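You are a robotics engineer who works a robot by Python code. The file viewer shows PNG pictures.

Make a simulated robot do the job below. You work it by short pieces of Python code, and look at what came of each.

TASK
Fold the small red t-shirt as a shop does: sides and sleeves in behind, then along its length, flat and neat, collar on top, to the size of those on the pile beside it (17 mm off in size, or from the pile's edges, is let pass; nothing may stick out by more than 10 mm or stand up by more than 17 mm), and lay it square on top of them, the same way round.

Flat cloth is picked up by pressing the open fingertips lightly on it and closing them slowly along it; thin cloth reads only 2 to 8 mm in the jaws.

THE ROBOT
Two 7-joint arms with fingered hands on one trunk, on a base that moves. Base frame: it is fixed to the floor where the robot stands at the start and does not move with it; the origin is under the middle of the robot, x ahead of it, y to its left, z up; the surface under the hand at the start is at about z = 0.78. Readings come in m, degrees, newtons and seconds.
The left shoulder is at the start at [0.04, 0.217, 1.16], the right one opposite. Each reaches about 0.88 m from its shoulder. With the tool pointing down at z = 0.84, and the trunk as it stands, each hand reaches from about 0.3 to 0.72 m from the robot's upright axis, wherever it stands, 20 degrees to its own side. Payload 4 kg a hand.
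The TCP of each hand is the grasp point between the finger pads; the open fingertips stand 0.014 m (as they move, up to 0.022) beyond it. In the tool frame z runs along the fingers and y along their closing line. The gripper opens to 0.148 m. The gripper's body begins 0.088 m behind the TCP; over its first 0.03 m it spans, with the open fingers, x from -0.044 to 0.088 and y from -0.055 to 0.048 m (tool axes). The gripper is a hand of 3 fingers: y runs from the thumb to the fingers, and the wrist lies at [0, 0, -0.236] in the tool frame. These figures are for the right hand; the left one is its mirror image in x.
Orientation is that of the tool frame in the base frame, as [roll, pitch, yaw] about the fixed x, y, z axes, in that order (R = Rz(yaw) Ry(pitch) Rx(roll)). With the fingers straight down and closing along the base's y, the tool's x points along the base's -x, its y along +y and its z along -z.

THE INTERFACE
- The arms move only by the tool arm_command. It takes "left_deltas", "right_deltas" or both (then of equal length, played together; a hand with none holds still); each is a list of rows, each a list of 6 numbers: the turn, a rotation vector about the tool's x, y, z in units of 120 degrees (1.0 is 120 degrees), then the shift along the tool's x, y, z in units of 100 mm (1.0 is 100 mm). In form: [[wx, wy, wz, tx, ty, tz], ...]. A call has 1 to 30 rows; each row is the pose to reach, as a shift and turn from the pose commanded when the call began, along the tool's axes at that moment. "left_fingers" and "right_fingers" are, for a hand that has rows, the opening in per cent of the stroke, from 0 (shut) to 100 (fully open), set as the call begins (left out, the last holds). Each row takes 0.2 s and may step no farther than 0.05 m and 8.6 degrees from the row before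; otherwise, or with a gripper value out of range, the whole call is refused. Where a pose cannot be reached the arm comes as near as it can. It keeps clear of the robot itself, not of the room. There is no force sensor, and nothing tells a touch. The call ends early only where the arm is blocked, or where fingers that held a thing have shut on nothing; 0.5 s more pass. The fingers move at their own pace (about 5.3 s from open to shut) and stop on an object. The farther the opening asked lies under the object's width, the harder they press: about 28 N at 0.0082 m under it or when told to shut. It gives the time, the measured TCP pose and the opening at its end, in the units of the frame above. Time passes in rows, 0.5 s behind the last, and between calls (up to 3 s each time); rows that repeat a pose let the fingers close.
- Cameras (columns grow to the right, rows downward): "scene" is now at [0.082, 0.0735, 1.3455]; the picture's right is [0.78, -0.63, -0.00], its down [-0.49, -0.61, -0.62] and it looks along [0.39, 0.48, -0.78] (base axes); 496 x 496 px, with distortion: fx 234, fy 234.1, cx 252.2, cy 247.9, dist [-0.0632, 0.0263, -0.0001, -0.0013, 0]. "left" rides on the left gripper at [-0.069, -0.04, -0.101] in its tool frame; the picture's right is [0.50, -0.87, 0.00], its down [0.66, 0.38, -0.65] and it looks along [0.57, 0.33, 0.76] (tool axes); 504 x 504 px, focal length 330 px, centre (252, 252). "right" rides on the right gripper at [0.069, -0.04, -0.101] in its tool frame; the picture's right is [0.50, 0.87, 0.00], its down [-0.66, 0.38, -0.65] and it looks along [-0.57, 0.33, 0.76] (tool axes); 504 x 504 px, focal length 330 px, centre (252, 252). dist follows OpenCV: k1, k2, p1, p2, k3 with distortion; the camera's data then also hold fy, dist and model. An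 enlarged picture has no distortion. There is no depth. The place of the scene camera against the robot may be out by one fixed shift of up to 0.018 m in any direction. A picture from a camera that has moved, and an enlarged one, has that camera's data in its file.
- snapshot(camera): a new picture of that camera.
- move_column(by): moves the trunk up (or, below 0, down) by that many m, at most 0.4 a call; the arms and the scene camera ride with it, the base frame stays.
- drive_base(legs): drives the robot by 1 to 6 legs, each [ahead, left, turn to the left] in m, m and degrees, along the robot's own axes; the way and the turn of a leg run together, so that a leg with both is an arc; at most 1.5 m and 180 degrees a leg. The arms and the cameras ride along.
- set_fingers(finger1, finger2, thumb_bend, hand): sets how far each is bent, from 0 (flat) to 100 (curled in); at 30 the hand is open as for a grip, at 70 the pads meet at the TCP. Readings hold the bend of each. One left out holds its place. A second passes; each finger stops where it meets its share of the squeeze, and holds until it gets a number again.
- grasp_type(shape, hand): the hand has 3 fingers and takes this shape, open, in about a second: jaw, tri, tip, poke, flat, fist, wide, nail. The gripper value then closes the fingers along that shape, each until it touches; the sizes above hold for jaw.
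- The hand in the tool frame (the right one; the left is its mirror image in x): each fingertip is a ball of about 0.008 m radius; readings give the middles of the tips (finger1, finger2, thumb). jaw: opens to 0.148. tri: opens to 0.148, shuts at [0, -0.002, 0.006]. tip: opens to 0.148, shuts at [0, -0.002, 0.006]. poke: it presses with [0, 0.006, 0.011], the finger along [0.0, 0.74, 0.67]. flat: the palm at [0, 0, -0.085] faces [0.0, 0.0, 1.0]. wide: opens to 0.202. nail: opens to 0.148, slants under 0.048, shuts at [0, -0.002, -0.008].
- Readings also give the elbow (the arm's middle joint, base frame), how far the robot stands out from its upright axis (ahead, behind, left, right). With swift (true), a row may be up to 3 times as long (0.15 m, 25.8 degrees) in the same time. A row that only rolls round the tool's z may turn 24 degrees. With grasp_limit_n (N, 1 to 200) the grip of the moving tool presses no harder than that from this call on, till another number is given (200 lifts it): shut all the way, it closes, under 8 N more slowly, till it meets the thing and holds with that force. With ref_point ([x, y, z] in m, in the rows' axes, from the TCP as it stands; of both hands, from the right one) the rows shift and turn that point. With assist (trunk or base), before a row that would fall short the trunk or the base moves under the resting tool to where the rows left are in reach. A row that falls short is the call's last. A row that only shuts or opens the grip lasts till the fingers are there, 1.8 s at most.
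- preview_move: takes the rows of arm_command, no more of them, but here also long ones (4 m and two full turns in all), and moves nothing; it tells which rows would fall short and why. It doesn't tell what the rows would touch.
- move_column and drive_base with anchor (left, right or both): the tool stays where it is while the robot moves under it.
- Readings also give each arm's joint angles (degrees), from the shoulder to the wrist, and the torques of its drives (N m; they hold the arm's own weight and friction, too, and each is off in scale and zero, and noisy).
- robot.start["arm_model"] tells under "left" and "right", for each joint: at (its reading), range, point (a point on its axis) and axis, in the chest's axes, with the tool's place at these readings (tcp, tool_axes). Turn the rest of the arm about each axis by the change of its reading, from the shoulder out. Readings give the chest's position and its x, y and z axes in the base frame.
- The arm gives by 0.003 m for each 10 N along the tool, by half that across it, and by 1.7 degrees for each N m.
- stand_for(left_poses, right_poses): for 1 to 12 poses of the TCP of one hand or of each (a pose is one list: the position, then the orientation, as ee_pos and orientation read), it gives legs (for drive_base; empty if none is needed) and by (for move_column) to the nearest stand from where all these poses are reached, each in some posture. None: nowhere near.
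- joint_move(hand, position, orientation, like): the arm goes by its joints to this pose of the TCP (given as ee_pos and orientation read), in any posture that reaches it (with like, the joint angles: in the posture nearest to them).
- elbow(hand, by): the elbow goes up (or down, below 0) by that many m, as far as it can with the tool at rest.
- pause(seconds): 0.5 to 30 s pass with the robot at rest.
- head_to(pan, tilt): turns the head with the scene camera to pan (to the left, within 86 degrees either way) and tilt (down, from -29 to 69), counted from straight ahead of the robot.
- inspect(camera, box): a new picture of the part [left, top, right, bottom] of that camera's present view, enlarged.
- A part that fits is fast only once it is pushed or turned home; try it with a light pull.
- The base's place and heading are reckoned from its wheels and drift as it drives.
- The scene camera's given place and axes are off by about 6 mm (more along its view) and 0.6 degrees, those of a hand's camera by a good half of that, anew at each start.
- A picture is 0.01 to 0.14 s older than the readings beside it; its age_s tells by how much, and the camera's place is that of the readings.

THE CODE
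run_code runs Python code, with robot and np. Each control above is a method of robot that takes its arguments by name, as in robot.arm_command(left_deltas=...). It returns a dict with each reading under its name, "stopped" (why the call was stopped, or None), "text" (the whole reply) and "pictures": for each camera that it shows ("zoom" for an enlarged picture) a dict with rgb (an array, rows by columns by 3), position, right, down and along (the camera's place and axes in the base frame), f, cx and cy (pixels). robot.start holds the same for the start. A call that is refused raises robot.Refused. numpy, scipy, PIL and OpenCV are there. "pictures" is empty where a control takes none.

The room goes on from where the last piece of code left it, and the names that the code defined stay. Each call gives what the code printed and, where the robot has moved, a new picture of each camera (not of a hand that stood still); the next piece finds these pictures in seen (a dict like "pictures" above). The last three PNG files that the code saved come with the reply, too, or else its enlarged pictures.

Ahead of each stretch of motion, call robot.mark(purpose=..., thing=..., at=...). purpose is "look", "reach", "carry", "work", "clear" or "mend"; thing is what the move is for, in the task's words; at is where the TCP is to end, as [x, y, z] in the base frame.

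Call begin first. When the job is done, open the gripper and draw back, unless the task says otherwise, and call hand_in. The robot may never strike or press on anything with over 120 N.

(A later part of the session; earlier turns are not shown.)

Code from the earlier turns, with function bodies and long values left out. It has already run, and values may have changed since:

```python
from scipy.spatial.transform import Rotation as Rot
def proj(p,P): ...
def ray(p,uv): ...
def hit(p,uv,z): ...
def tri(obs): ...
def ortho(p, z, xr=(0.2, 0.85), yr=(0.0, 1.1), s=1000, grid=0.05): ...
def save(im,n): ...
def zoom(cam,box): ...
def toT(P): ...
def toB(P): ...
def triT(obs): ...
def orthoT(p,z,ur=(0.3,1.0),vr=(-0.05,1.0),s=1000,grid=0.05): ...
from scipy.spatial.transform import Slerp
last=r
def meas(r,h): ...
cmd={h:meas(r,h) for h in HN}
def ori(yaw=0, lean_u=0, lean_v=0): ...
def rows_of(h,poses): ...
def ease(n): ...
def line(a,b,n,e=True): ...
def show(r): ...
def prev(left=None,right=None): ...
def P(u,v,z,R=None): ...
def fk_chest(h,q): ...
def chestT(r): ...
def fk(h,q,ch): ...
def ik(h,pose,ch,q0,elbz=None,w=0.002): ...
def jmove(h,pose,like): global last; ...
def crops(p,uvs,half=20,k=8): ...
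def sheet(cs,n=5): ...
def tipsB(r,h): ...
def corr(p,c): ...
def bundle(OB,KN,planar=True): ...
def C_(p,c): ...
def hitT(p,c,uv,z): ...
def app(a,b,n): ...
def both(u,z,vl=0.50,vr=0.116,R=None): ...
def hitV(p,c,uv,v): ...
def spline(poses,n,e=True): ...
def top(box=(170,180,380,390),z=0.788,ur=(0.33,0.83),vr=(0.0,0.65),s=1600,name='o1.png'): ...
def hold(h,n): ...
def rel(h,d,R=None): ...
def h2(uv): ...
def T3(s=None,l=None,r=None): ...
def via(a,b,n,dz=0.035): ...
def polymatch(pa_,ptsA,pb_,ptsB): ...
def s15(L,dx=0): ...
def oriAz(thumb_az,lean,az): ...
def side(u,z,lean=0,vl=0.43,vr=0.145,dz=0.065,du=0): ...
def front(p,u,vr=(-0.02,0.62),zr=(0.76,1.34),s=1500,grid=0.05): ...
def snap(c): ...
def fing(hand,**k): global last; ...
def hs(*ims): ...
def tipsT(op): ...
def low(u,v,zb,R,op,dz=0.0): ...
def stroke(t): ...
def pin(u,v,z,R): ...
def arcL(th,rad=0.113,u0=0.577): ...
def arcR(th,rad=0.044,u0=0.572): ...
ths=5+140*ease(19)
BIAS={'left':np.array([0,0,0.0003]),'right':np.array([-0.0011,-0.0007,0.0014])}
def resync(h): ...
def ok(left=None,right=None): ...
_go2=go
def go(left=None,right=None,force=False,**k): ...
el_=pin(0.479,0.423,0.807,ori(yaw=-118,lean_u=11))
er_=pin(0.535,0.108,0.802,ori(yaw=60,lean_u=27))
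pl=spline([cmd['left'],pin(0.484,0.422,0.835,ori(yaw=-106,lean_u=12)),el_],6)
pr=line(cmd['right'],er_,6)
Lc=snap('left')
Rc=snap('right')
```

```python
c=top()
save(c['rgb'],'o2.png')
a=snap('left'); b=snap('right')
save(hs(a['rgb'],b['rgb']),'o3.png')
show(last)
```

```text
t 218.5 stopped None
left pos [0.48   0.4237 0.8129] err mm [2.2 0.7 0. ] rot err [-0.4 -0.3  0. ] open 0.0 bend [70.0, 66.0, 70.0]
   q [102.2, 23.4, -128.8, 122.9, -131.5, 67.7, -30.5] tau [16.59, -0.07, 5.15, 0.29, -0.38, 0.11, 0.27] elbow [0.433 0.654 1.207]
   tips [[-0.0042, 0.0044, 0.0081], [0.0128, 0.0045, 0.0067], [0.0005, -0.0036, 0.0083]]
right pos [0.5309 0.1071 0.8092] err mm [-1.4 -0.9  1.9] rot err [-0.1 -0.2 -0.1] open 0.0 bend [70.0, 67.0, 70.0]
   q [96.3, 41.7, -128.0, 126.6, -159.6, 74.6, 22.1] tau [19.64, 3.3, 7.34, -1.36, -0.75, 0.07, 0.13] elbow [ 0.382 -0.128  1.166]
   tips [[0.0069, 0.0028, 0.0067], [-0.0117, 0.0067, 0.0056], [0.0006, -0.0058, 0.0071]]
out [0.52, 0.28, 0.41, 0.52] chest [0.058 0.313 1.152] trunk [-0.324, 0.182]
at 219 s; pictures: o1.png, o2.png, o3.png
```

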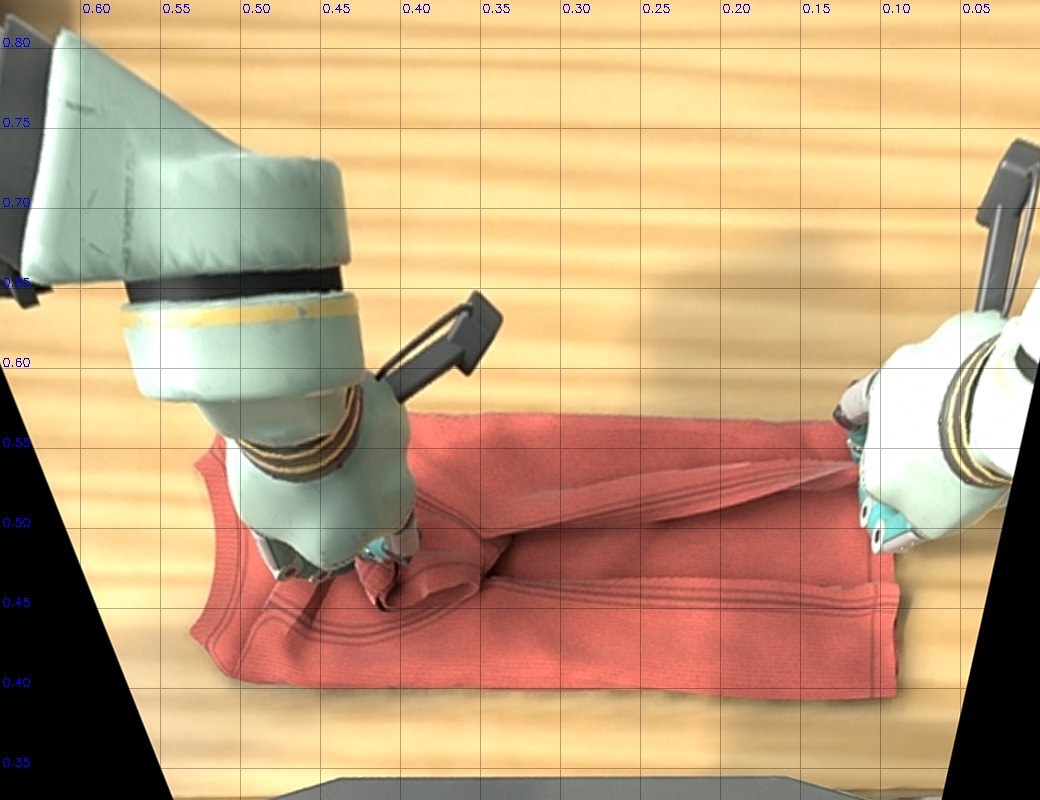

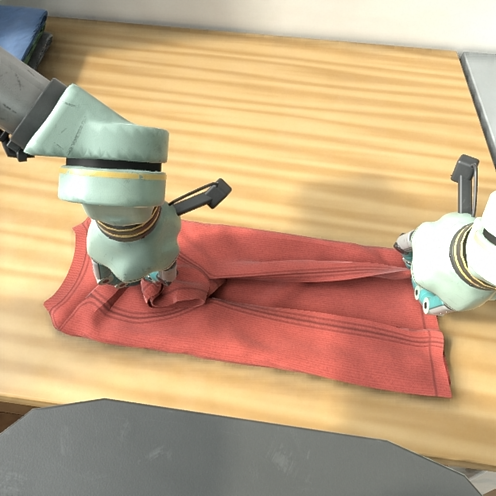

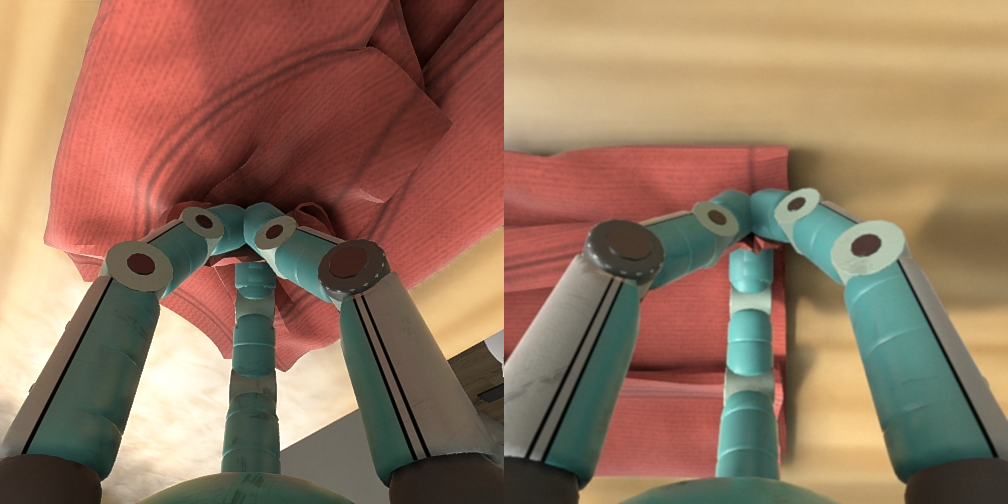

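```python
resync('left')
robot.mark(purpose='clear',thing='far side and sleeve of the red t-shirt',at=list(toB([0.478,0.424,0.86])))
L0=cmd['left'];R0=cmd['right']
L1=rel('left',[-0.004,0,0.008]); R1=rel('right',[-0.004,0,0.008])
L2=rel('left',[0.0,0.02,0.055]); R2=rel('right',[-0.008,0.005,0.05],ori(yaw=60,lean_u=15))
r=go(left=line(L0,L1,7)+line(L1,L2,5),right=line(R0,R1,7)+line(R1,R2,5),lf=40,rf=40)
c=top()
a=snap('left'); b=snap('right')
save(hs(a['rgb'],b['rgb']),'o3.png')
```

```text
t 222.1 stopped None
left pos [0.4799 0.4431 0.868 ] err mm [-0.1 -0.6  0.4] rot err [-0.  0.  0.] open 0.06 bend [54.0, 54.0, 54.0]
   q [110.0, 28.0, -127.2, 126.8, -123.9, 69.1, -36.5] tau [16.89, 0.8, 5.42, 0.02, -0.28, 0.01, 0.18] elbow [0.413 0.681 1.25 ]
   tips [[-0.0332, 0.019, 0.0066], [0.0331, 0.019, 0.0049], [-0.0007, -0.0374, 0.006]]
right pos [0.5225 0.1124 0.859 ] err mm [-1.8 -0.6  1.7] rot err [ 0.  -0.1 -0. ] open 0.0595 bend [54.0, 54.0, 54.0]
   q [105.3, 41.3, -124.1, 122.7, -130.4, 72.8, 6.3] tau [20.77, 2.83, 8.39, -2.47, -0.51, 0.01, 0.09] elbow [ 0.379 -0.125  1.213]
   tips [[0.0326, 0.0188, 0.0056], [-0.0327, 0.0188, 0.0063], [0.0007, -0.0372, 0.006]]
out [0.54, 0.28, 0.44, 0.52] chest [0.058 0.313 1.152] trunk [-0.324, 0.182]
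["left joints allow a turn about the tool's z of: [150.0, -250.0]", "right joints allow a turn about the tool's z of: [200.0, -190.0]"]
at 222 s; pictures: scene, right, left, o1.png, o3.png
```

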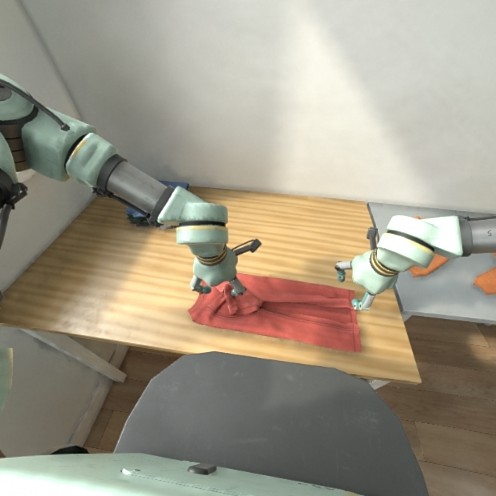

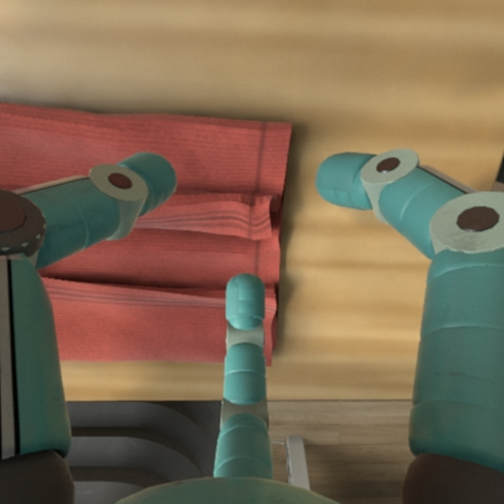

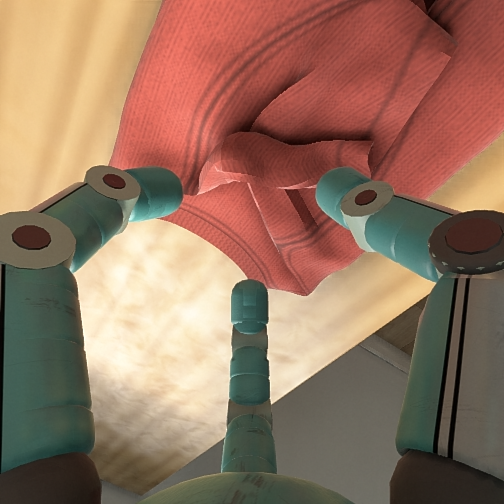

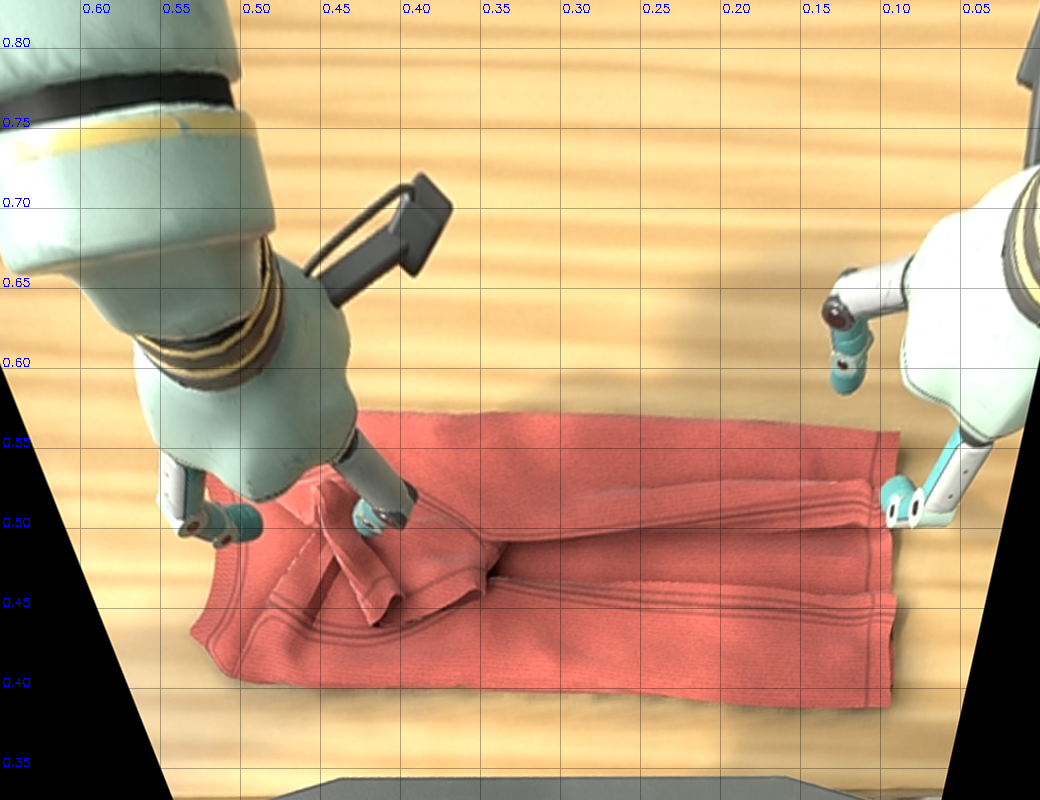

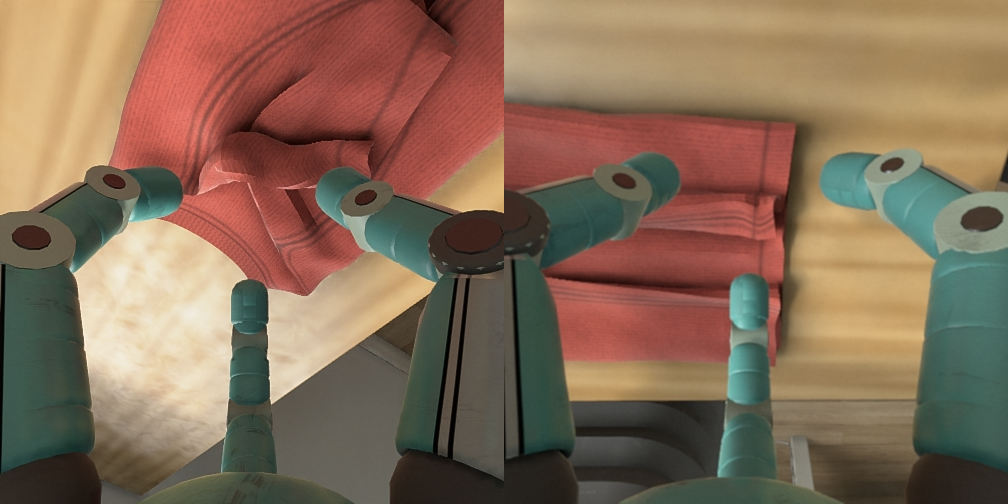

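```python
z1=zoom('left',[150,60,430,340]); z2=zoom('scene',[185,255,275,345])
save(hs(z1['rgb'],z2['rgb']),'o1.png')
save(orthoT(snap('left'),0.792,ur=(0.38,0.62),vr=(0.28,0.56),s=3500,grid=0.02),'o2.png')
save(orthoT(snap('right'),0.788,ur=(0.36,0.62),vr=(0.04,0.32),s=3500,grid=0.02),'o3.png')
```

```text
at 222 s; pictures: o1.png, o2.png, o3.png
```

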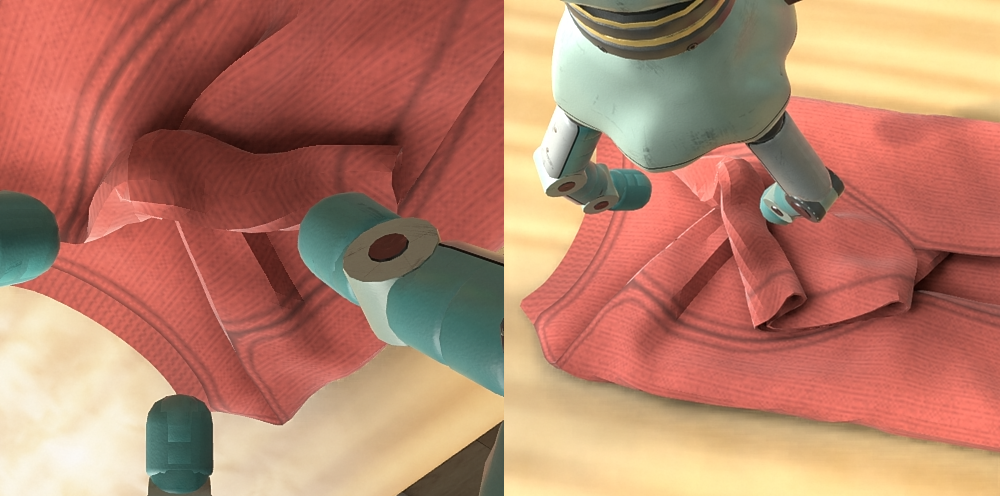

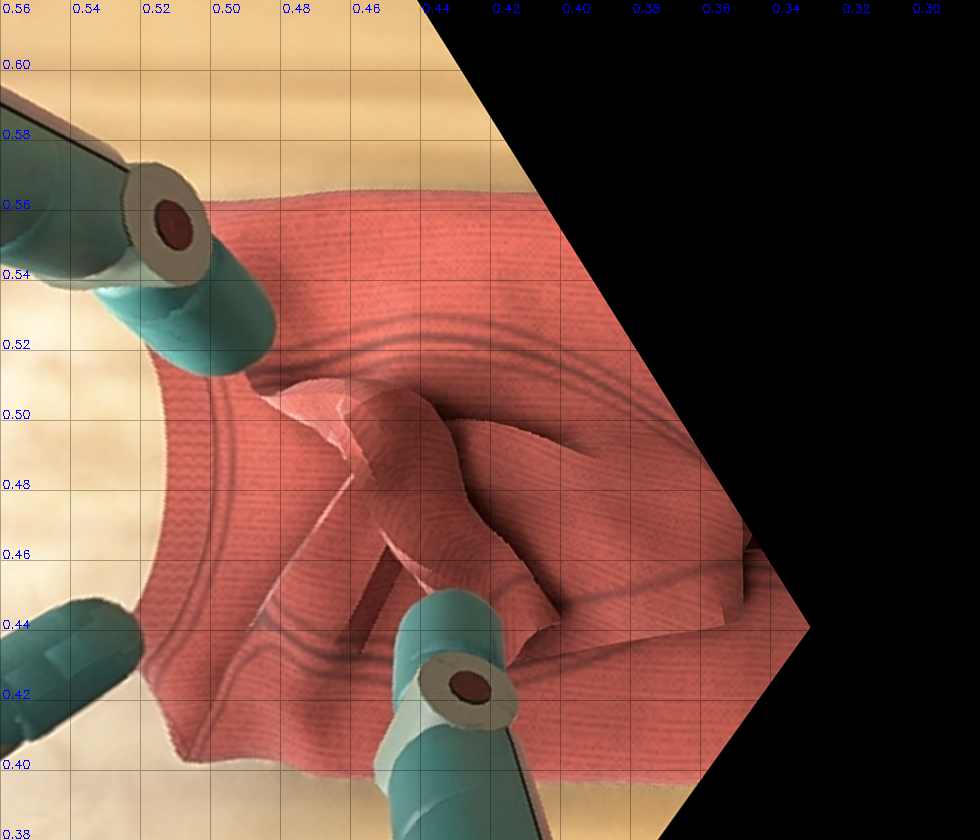

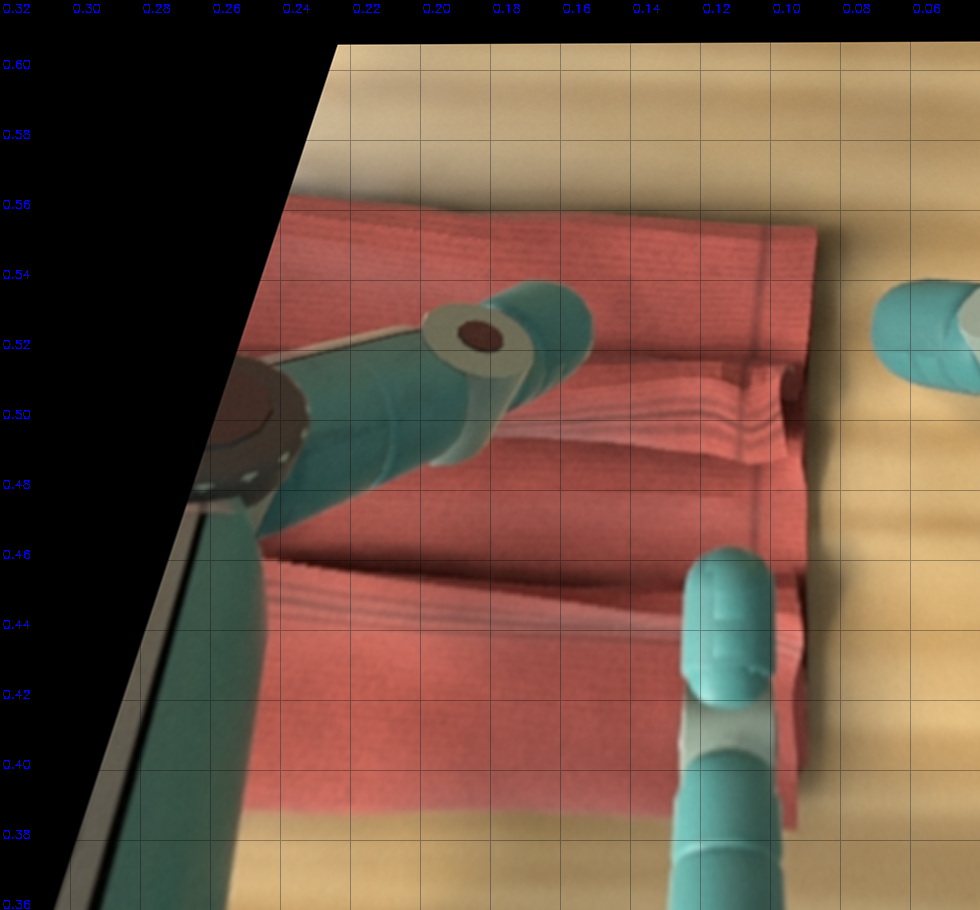

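```python
RL=ori(yaw=-120,lean_u=15); RR=ori(yaw=0,lean_u=15)
La=low(0.538,0.431,0.787,RL,0.62,-0.0003); Ra=low(0.535,0.175,0.787,RR,0.62,-0.0014)
Lb=low(0.553,0.431,0.787,RL,0.62,-0.0003); Rb=low(0.546,0.175,0.787,RR,0.62,-0.0014)
print(La[0],Ra[0])
robot.mark(purpose='work',thing='far fold of the red t-shirt',at=list(toB(Lb[0])))
l=via(cmd['left'],La,10,0.03)+line(La,Lb,4); rr=via(cmd['right'],Ra,10,0.03)+line(Ra,Rb,4)
r=go(left=l,right=rr,lf=62,rf=62)
c=top()
a=snap('left'); b=snap('right')
save(hs(orthoT(a,0.788,ur=(0.36,0.62),vr=(0.3,0.56),s=2500,grid=0.02),orthoT(b,0.788,ur=(0.36,0.62),vr=(0.05,0.31),s=2500,grid=0.02)),'o3.png')
```

```text
[0.54053228 0.43100005 0.8015902 ] [0.53753237 0.175      0.8004902 ]
Traceback (most recent call last):
  File "code99", line 8, in <module>
    r=go(left=l,right=rr,lf=62,rf=62)
  File "code93", line 19, in go
    return _go2(left=left,right=right,**k)
  File "code86", line 5, in go
    r=_go(left=left,right=right,**k)
  File "code11", line 37, in go
    r=robot.arm_command(**a,**kw)
Refused: row 3 steps farther than a row can; nothing moved
at 222 s; pictures: scene
```

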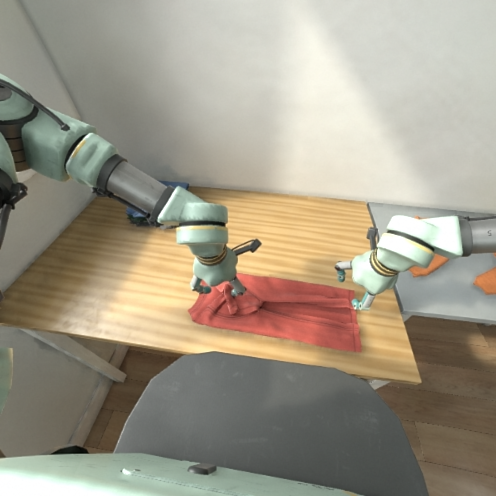

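```python
def via2(a,b,n,dz=0.03,frac=0.9):
    ps=via(a,b,n,dz); sl=Slerp([0,1],Rot.from_matrix([a[1],b[1]]))
    m=max(2,int(round(n*frac))); t=np.r_[0.5*ease(m)+0.5*np.arange(1,m+1)/m,np.ones(n-m)]
    return [(p,sl(min(1,x)).as_matrix()) for (p,_),x in zip(ps,t)]
def steps(h,path):
    pp=[cmd[h]]+list(path)
    return max(np.linalg.norm(b[0]-a[0]) for a,b in zip(pp,pp[1:])), max(np.degrees(Rot.from_matrix(b[1]@a[1].T).magnitude()) for a,b in zip(pp,pp[1:]))
l=via2(cmd['left'],La,11)+line(La,Lb,4); rr=via2(cmd['right'],Ra,11)+line(Ra,Rb,4)
print(steps('left',l),steps('right',rr))
robot.mark(purpose='work',thing='far fold of the red t-shirt',at=list(toB(Lb[0])))
r=go(left=l,right=rr,lf=62,rf=62)
c=top()
a=snap('left'); b=snap('right')
save(hs(orthoT(a,0.788,ur=(0.36,0.62),vr=(0.3,0.56),s=2500,grid=0.02),orthoT(b,0.788,ur=(0.36,0.62),vr=(0.05,0.31),s=2500,grid=0.02)),'o3.png')
```

```text
(np.float64(0.010705712531097086), np.float64(0.482356019308034)) (np.float64(0.010302229676740271), np.float64(6.720000000000011))
t 225.6 stopped None
left pos [0.5532 0.4297 0.8047] err mm [-2.3 -1.3  3.1] rot err [-0.2  0.8 -0.4] open 0.0922 bend [45.0, 45.0, 45.0]
   q [100.5, 22.8, -128.7, 108.9, -126.3, 62.7, -43.6] tau [15.19, 1.04, 3.23, -1.47, -0.61, 0.04, 0.14] elbow [0.437 0.65  1.198]
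   tips [[-0.0461, 0.0272, 0.0064], [0.0467, 0.0268, 0.006], [0.0004, -0.0539, 0.0059]]
right pos [0.5458 0.1746 0.8055] err mm [-2.8 -0.4  5. ] rot err [-0.6  0.2 -0.4] open 0.0924 bend [45.0, 45.0, 45.0]
   q [88.6, 32.4, -111.3, 112.1, -139.4, 82.2, 64.0] tau [19.18, 3.48, 6.85, -2.69, -0.92, -0.42, 0.09] elbow [ 0.416 -0.074  1.135]
   tips [[0.047, 0.0277, 0.0062], [-0.0467, 0.0273, 0.0063], [0.0003, -0.0546, 0.0065]]
out [0.57, 0.28, 0.41, 0.46] chest [0.056 0.314 1.153] trunk [-0.324, 0.182]
["left joints allow a turn about the tool's z of: [140.0, -250.0]", "right joints allow a turn about the tool's z of: [130.0, -260.0]"]
at 226 s; pictures: scene, right, left, o1.png, o3.png
```

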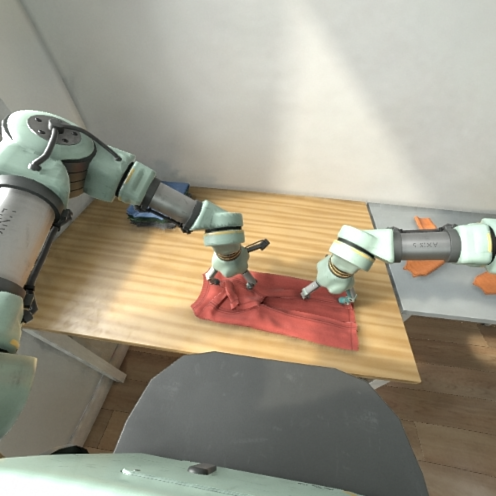

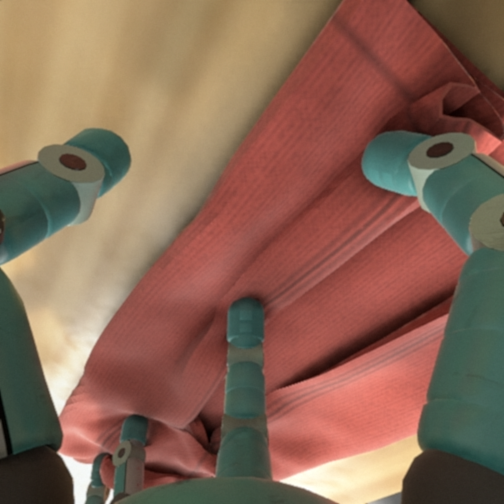

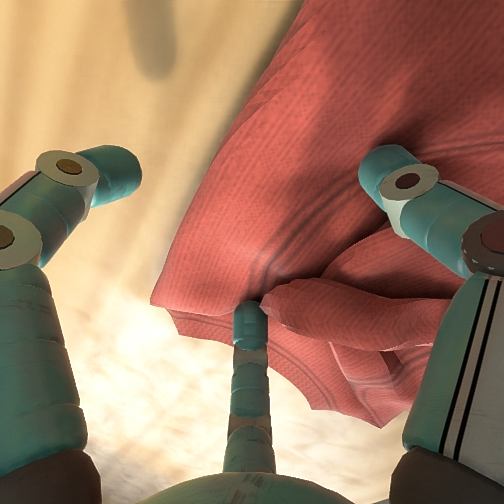

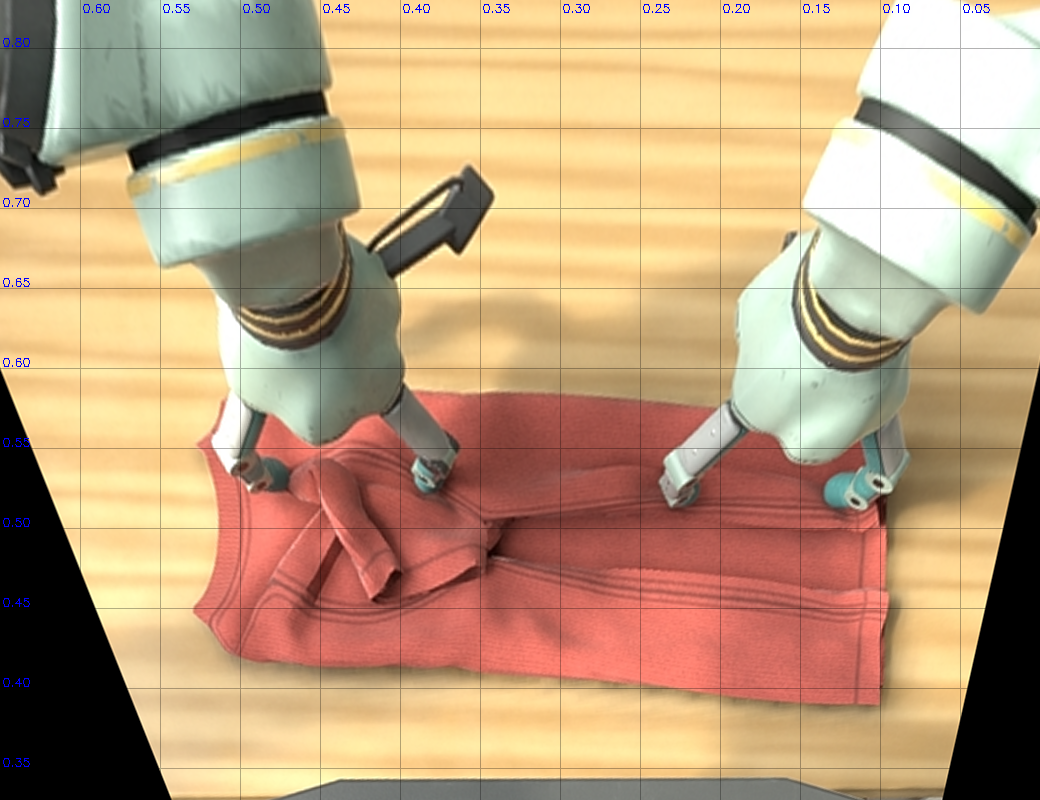

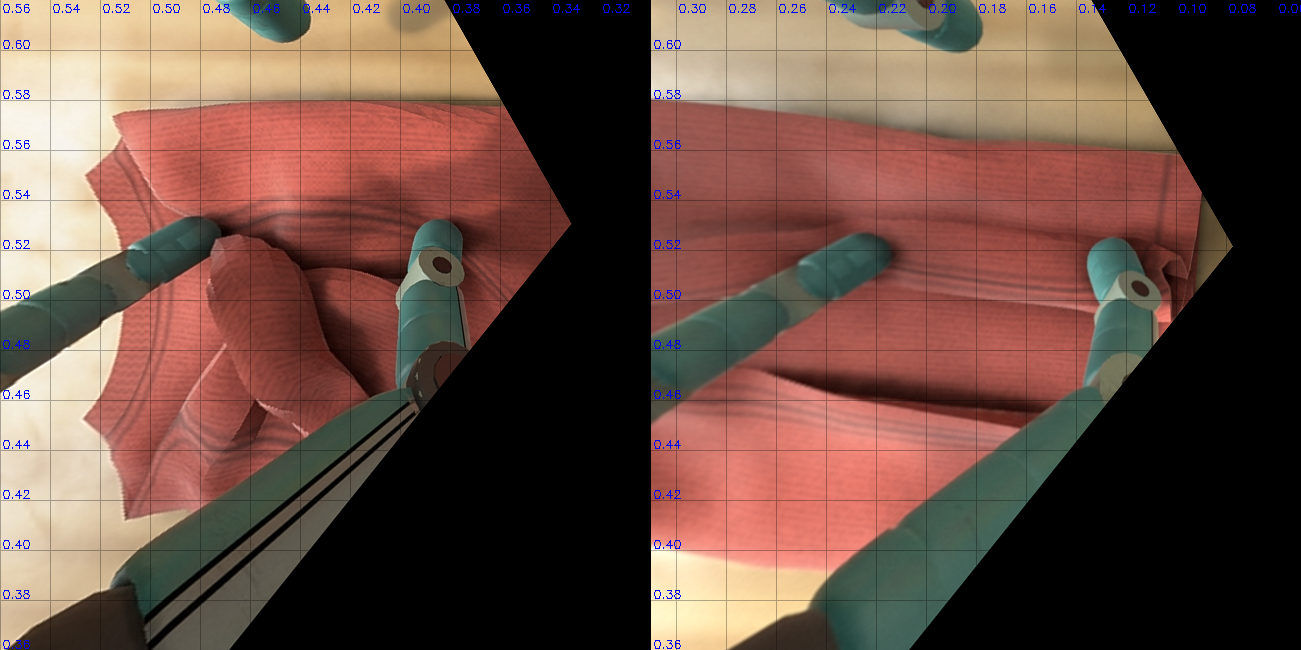

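```python
for h,pose in(('left',cmd['left']),('right',cmd['right'])):
    print(h,(tipsT(62)@pose[1].T+pose[0]).round(4))
La=low(0.531,0.431,0.7878,RL,62,-0.0003); Ra=low(0.524,0.175,0.7875,RR,62,-0.0014)
Lb=low(0.547,0.431,0.7878,RL,62,-0.0003); Rb=low(0.536,0.175,0.7875,RR,62,-0.0014)
print(La[0],Ra[0],cmd['left'][0],cmd['right'][0])
```

```text
left [[0.5311 0.4777 0.7888]
 [0.6091 0.431  0.8097]
 [0.5311 0.3843 0.7888]]
right [[0.5241 0.1283 0.7877]
 [0.5241 0.2217 0.7877]
 [0.6021 0.175  0.8086]]
[0.55546855 0.43100034 0.80826814] [0.54846913 0.175      0.80686814] [0.55553228 0.43100005 0.8015902 ] [0.54853237 0.175      0.8004902 ]
at 226 s; pictures: none, as the robot has not moved
```

```python
robot.mark(purpose='work',thing='far fold of the red t-shirt',at=list(toB(Lb[0])))
l=line(cmd['left'],La,2)+line(La,Lb,5); rr=line(cmd['right'],Ra,2)+line(Ra,Rb,5)
r=go(left=l,right=rr)
c=top()
a=snap('left'); b=snap('right')
save(hs(orthoT(a,0.788,ur=(0.36,0.62),vr=(0.3,0.56),s=2500,grid=0.02),orthoT(b,0.788,ur=(0.36,0.62),vr=(0.05,0.31),s=2500,grid=0.02)),'o3.png')
```

```text
t 227.6 stopped None
left pos [0.571  0.4307 0.8079] err mm [-0.4 -0.3 -0.4] rot err [ 0.2  0.3 -0.2] open 0.0922 bend [45.0, 45.0, 45.0]
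   q [100.8, 22.3, -128.5, 106.0, -124.5, 62.5, -46.2] tau [18.19, 0.07, 5.32, -0.47, -0.37, -0.13, 0.18] elbow [0.437 0.647 1.2  ]
   tips [[-0.0461, 0.0272, 0.0064], [0.0467, 0.0268, 0.006], [0.0004, -0.0539, 0.0059]]
right pos [0.5594 0.1746 0.8084] err mm [-1.  -0.4  1.5] rot err [-0.3 -0.2 -0.2] open 0.0919 bend [45.0, 45.0, 45.0]
   q [88.8, 32.4, -110.6, 110.2, -138.3, 81.4, 62.1] tau [22.01, 3.72, 8.69, -1.79, -0.75, -0.08, 0.14] elbow [ 0.416 -0.074  1.136]
   tips [[0.0469, 0.0272, 0.0055], [-0.0467, 0.0273, 0.0063], [0.0003, -0.0546, 0.0065]]
out [0.59, 0.28, 0.41, 0.46] chest [0.058 0.314 1.153] trunk [-0.324, 0.182]
["left joints allow a turn about the tool's z of: [140.0, -260.0]", "right joints allow a turn about the tool's z of: [140.0, -260.0]"]
at 228 s; pictures: scene, right, left, o1.png, o3.png
```

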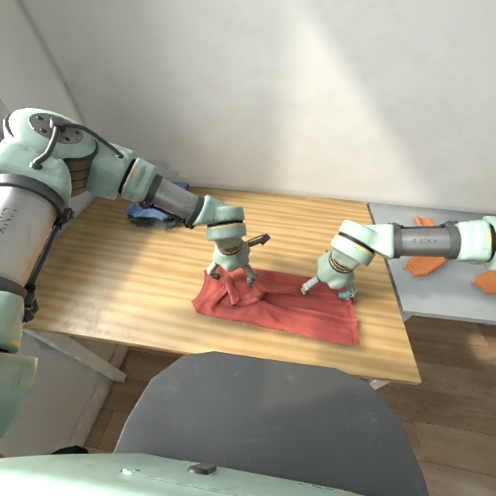

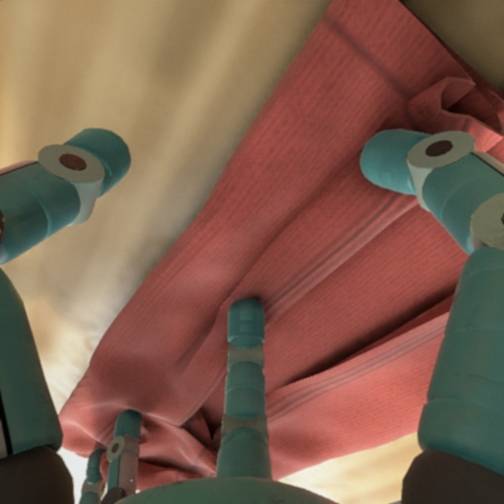

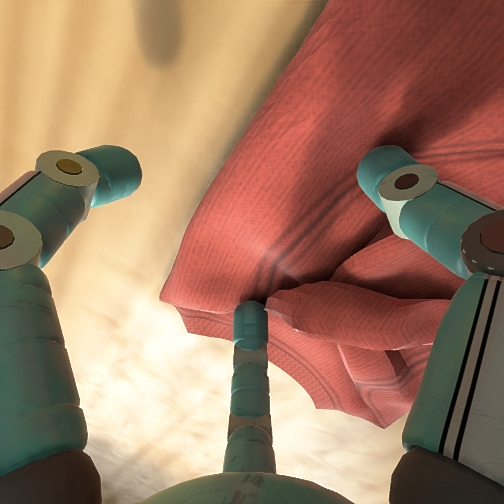

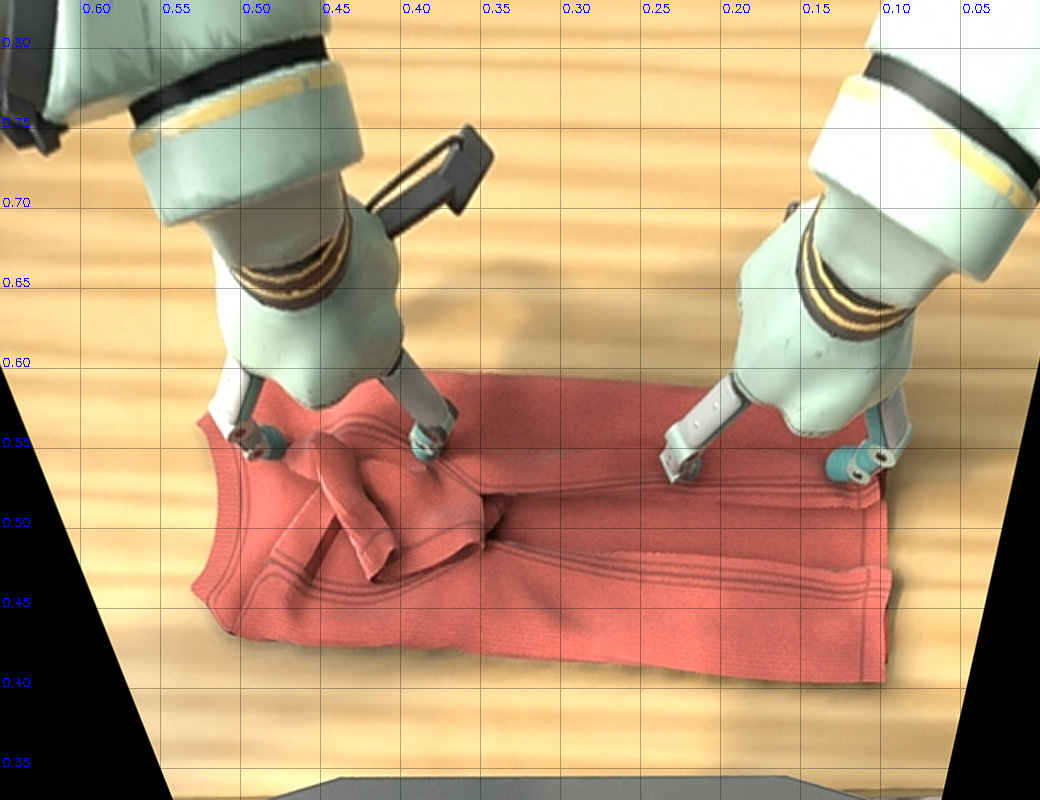

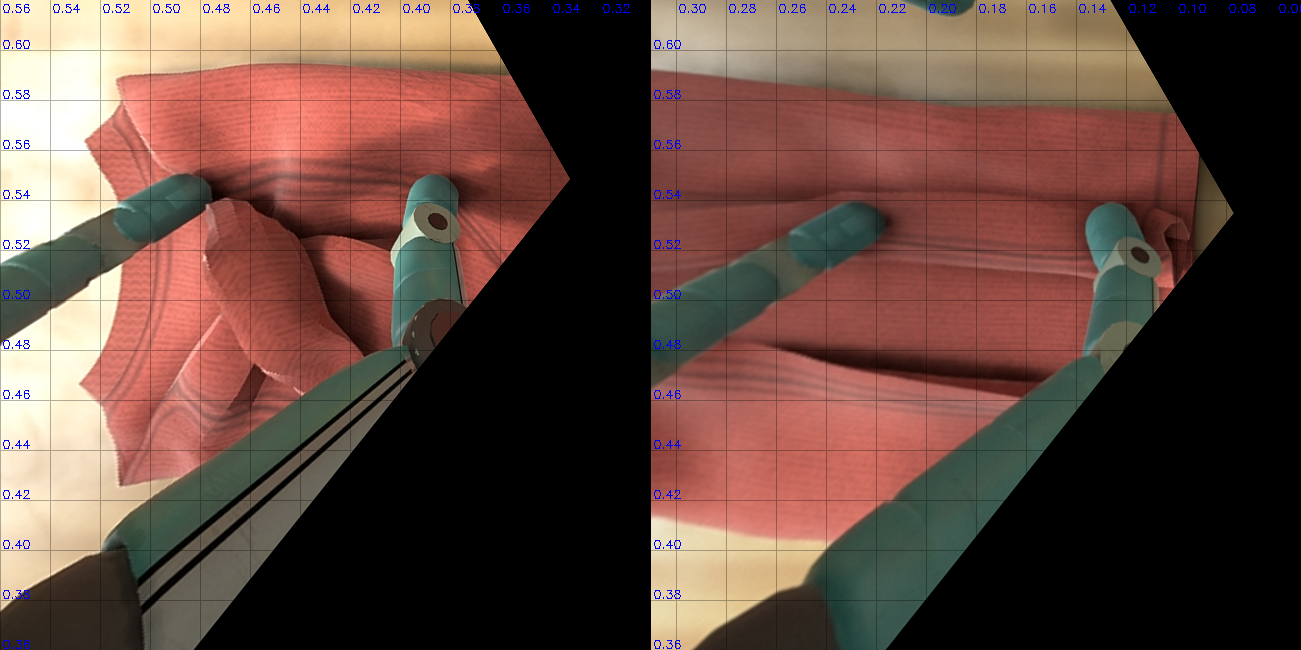

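```python
RLs=oriAz(-60,20,-60); 
for yawR in (60,-60):
    RRp=oriAz(yawR,24,112)
    Rp=low(0.556,0.328,0.7825,RRp,0,-0.0012)
    Ls=low(0.516,0.403,0.7895,RLs,22,-0.0003); Le=low(0.478,0.469,0.789,RLs,22,-0.0003)
    def arc(a,b,n,h=0.035,frac=0.85):
        m1=(a[0]+np.array([0,0,h])+0.15*(b[0]-a[0]),a[1]); m2=(b[0]+np.array([0,0,h])+0.15*(a[0]-b[0]),b[1])
        ps=spline([a,m1,m2,b],n); sl=Slerp([0,1],Rot.from_matrix([a[1],b[1]]))
        m=max(2,int(round(n*frac))); t=np.r_[0.5*ease(m)+0.5*np.arange(1,m+1)/m,np.ones(n-m)]
        return [(p,sl(min(1,x)).as_matrix()) for (p,_),x in zip(ps,t)]
    l=arc(cmd['left'],Ls,17,0.04); rr=arc(cmd['right'],Rp,17,0.025)
    print(yawR,steps('left',l),steps('right',rr),ok(l+line(Ls,Le,8),rr+[Rp]*8))
    q=ik('right',Rp,chestT(last),np.array(last['right_joint angles'])); print(q)
print(ik('left',Ls,chestT(last),np.array(last['left_joint angles'])))
for p,R in l: print((tipsT(40)@R.T+p).round(3).tolist())
```

```text
60 (np.float64(0.010426106067966436), np.float64(5.1739628740500905)) (np.float64(0.014408480635186273), np.float64(5.207281621743529)) True
(array([  76.4411175 ,   17.6721182 ,  -93.77722037,   79.59884708,
       -103.50834142,   76.78347068,  -24.1964631 ]), np.float64(1.4071471750174794e-05), array([0.44078041, 0.01257383, 1.06680253]))
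-60 (np.float64(0.010426106067966436), np.float64(5.1739628740500905)) (np.float64(0.014408486610429342), np.float64(5.6231822672014635)) True
(array([  71.84723303,   17.66514746,  -85.83863805,   79.62173666,
       -111.77276412,   83.82607999,   93.8140203 ]), np.float64(3.120130164175021e-06), array([0.43409177, 0.01265735, 1.04326907]))
(array([  86.05382842,   35.54135943, -109.26542133,  113.06965872,
       -127.04491151,   61.89446184,    7.30317517]), np.float64(5.5906018371211216e-06), array([0.4061028 , 0.71701603, 1.12264208]))
[[0.553, 0.462, 0.802], [0.609, 0.433, 0.817], [0.557, 0.397, 0.804]]
[[0.551, 0.461, 0.808], [0.609, 0.436, 0.822], [0.559, 0.396, 0.811]]
[[0.548, 0.459, 0.814], [0.609, 0.438, 0.829], [0.561, 0.395, 0.82]]
[[0.545, 0.456, 0.821], [0.607, 0.44, 0.835], [0.562, 0.393, 0.829]]
[[0.541, 0.452, 0.828], [0.604, 0.441, 0.841], [0.563, 0.391, 0.838]]
[[0.535, 0.446, 0.834], [0.599, 0.441, 0.846], [0.562, 0.388, 0.845]]
[[0.527, 0.439, 0.838], [0.591, 0.44, 0.849], [0.559, 0.383, 0.851]]
[[0.518, 0.43, 0.84], [0.582, 0.436, 0.85], [0.554, 0.378, 0.855]]
[[0.508, 0.421, 0.84], [0.572, 0.433, 0.848], [0.548, 0.372, 0.856]]
[[0.499, 0.412, 0.837], [0.562, 0.429, 0.844], [0.543, 0.367, 0.855]]
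[[0.492, 0.405, 0.833], [0.554, 0.426, 0.838], [0.54, 0.364, 0.851]]
[[0.488, 0.399, 0.827], [0.548, 0.425, 0.83], [0.538, 0.362, 0.846]]
[[0.486, 0.395, 0.82], [0.544, 0.425, 0.822], [0.539, 0.362, 0.839]]
[[0.485, 0.392, 0.813], [0.541, 0.425, 0.813], [0.54, 0.363, 0.833]]
[[0.485, 0.392, 0.806], [0.541, 0.425, 0.806], [0.539, 0.362, 0.825]]
[[0.485, 0.392, 0.8], [0.541, 0.425, 0.8], [0.539, 0.362, 0.819]]
[[0.485, 0.392, 0.795], [0.541, 0.425, 0.795], [0.539, 0.363, 0.814]]
at 228 s; pictures: scene
```

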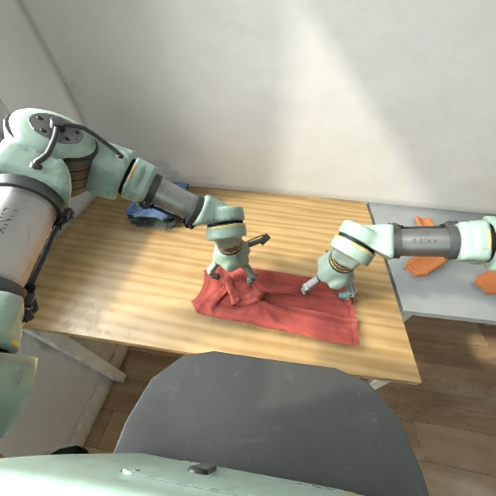

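```python
RRp=oriAz(-60,24,112); Rp=low(0.556,0.328,0.7825,RRp,0,-0.0012)
Lu=rel('left',[0,0,0.02]); Ru=rel('right',[0,0.003,0.014])
l=line(cmd['left'],Lu,2,False)+arc(Lu,Ls,15,0.028); rr=line(cmd['right'],Ru,2,False)+arc(Ru,Rp,15,0.022)
print(steps('left',l),steps('right',rr))
robot.mark(purpose='work',thing='far sleeve of the red t-shirt',at=list(toB(Le[0])))
r=go(left=l+line(Ls,Le,9),right=rr+[Rp]*9,lf=22,rf=0,grasp_limit_n=200)
c=top()
a=snap('left'); b=snap('right')
save(hs(orthoT(a,0.79,ur=(0.38,0.64),vr=(0.3,0.56),s=2500,grid=0.02),zoom('scene',[185,250,275,340])['rgb']),'o3.png')
```

```text
(np.float64(0.010294135021641273), np.float64(5.580951884832104)) (np.float64(0.01567340443359127), np.float64(6.065507317474564))
t 234.4 stopped None
left pos [0.4822 0.4602 0.8064] err mm [-0.5 -0.7 -0.1] rot err [ 0.2  0.4 -0.2] open 0.0319 bend [61.0, 61.0, 61.0]
   q [89.5, 46.3, -115.2, 123.2, -129.3, 59.3, 8.0] tau [14.75, 0.61, 6.01, 1.94, -0.4, -0.19, 0.18] elbow [0.365 0.776 1.138]
   tips [[-0.0208, 0.0134, 0.0062], [0.0208, 0.0122, 0.0065], [0.0004, -0.0235, 0.0058]]
right pos [0.5526 0.3321 0.7998] err mm [-0.6  0.1  1.8] rot err [-0.  -0.2 -0.2] open 0.0 bend [69.0, 69.0, 70.0]
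   q [72.4, 18.7, -86.3, 81.9, -111.6, 83.1, 95.5] tau [24.59, 3.76, 8.8, -1.02, 0.03, 0.03, 0.1] elbow [0.433 0.009 1.048]
   tips [[0.0043, 0.0054, 0.0079], [-0.005, 0.005, 0.0084], [0.0006, -0.0023, 0.0075]]
out [0.59, 0.28, 0.54, 0.37] chest [0.058 0.315 1.152] trunk [-0.324, 0.182]
["left joints allow a turn about the tool's z of: [200.0, -210.0]", "right joints allow a turn about the tool's z of: [80.0, -270.0]"]
at 234 s; pictures: scene, right, left, o1.png, o3.png
```

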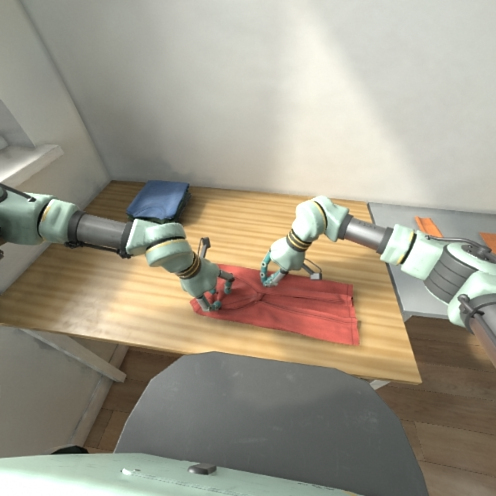

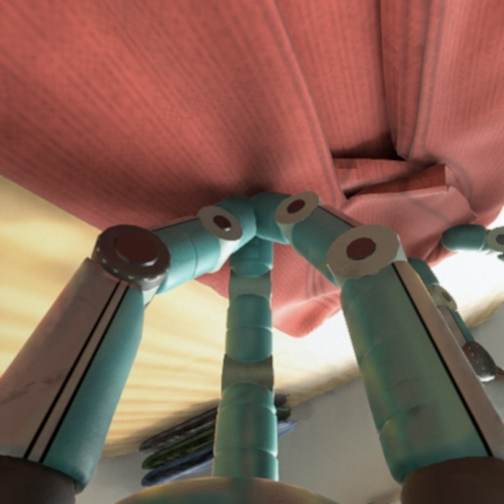

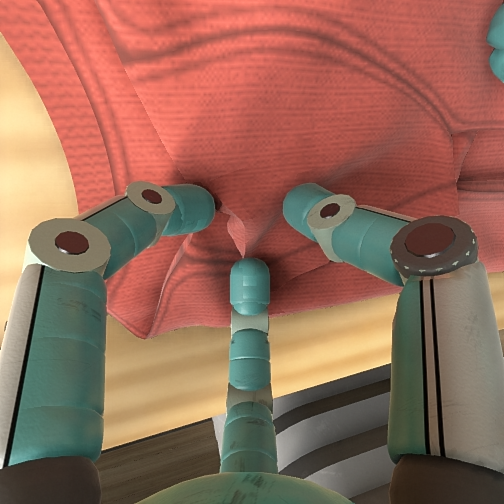

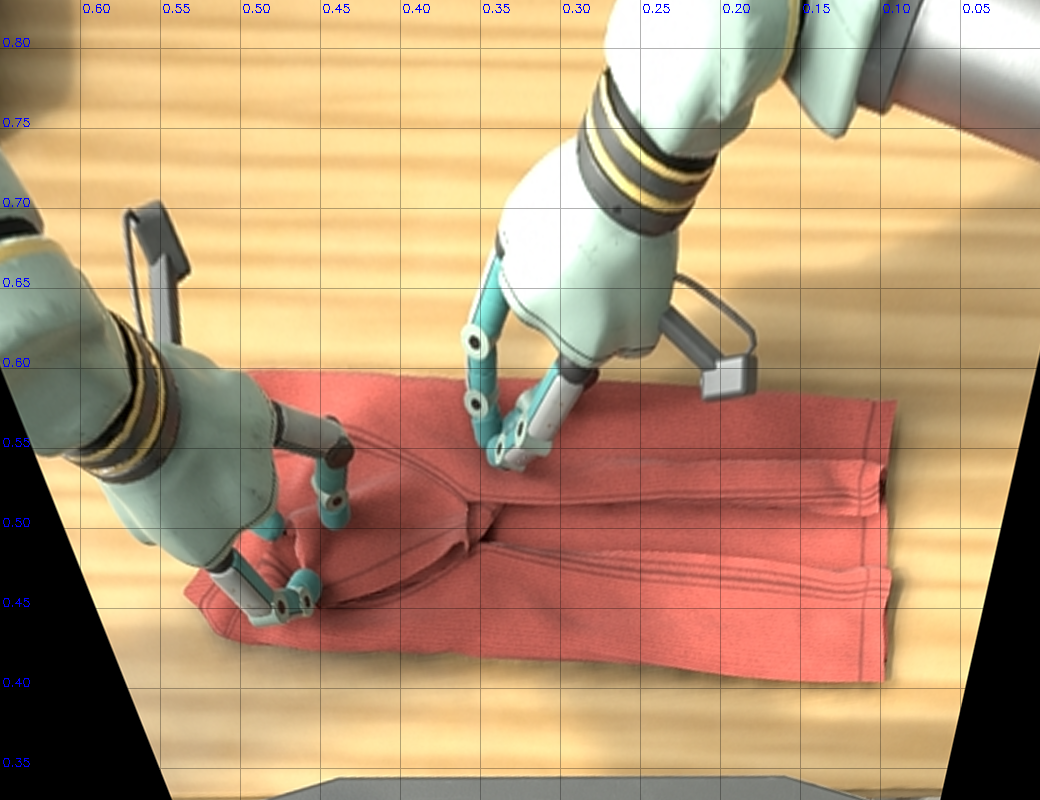

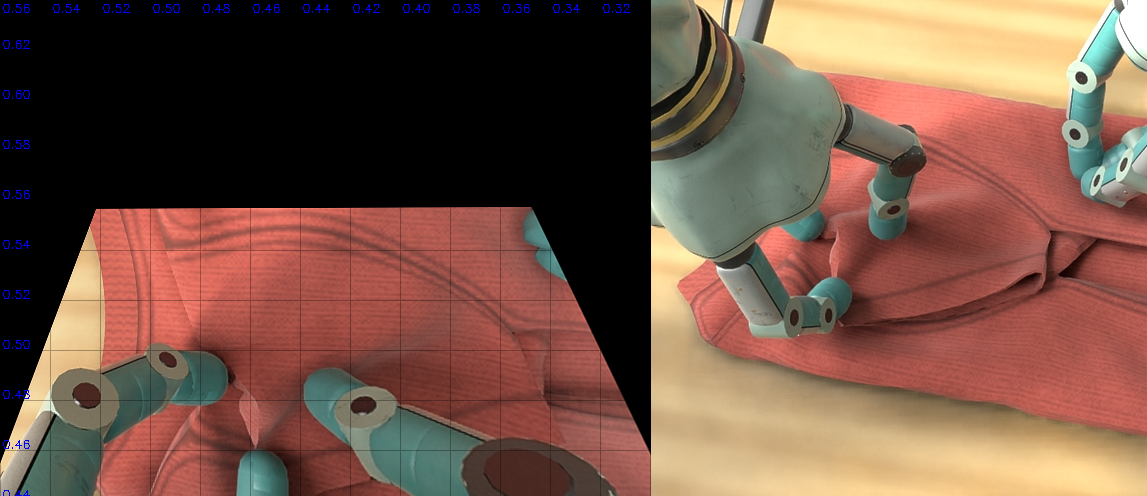

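```python
for sep in (0.10,0.12,0.135):
  for yl,yr in ((78,-24),(78,96),(-162,-24),(-162,96)):
    Lg=P(0.49-sep/2,0.10,0.80,oriAz(yl,4,78)); Rg=P(0.49+sep/2,0.10,0.80,oriAz(yr,4,96))
    l=arc(cmd['left'],Lg,24,0.05); rr=line(cmd['right'],rel('right',[0,0,0.03]),2)+arc(rel('right',[0,0,0.03]),Rg,18,0.03)+[Rg]*4
    try: print(sep,yl,yr,ok(l,rr))
    except Exception as e: print(sep,yl,yr,e)
```

```text
0.1 78 -24 True
left hand would fall short: row 22, 23, 24 (row 22: the arm would meet the other arm; short by 0.004 m and 0.0 degrees; no clear posture reaches the last pose from here; it does with the base 0.0 m ahead and -0.1 to the left; it does with the tool turned by [-10.0, -11.0, -1.0] degrees about the base axes; with assist the robot looks for a place from which the rows are in reach)
left fingertips at the last pose, as now bent (base frame): [[0.385, 0.183, 0.792], [0.427, 0.185, 0.792], [0.405, 0.22, 0.795]]
right fingertips at the last pose, as now bent (base frame): [[0.509, 0.216, 0.793], [0.5, 0.212, 0.793], [0.502, 0.221, 0.795]]
0.1 78 96 False
0.1 -162 -24 True
left hand would fall short: row 22, 23, 24 (row 22: the arm would meet the other arm; short by 0.005 m and 0.0 degrees; no clear posture reaches the last pose from here; it does with the base 0.0 m ahead and -0.1 to the left; it does with the tool turned by [-4.0, -15.0, -1.0] degrees about the base axes; with assist the robot looks for a place from which the rows are in reach)
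left fingertips at the last pose, as now bent (base frame): [[0.427, 0.185, 0.792], [0.405, 0.22, 0.795], [0.385, 0.184, 0.792]]
right fingertips at the last pose, as now bent (base frame): [[0.509, 0.216, 0.793], [0.5, 0.212, 0.793], [0.502, 0.221, 0.795]]
0.1 -162 96 False
0.12 78 -24 True
0.12 78 96 True
0.12 -162 -24 True
0.12 -162 96 True
0.135 78 -24 True
0.135 78 96 True
0.135 -162 -24 True
0.135 -162 96 True
at 234 s; pictures: scene
```

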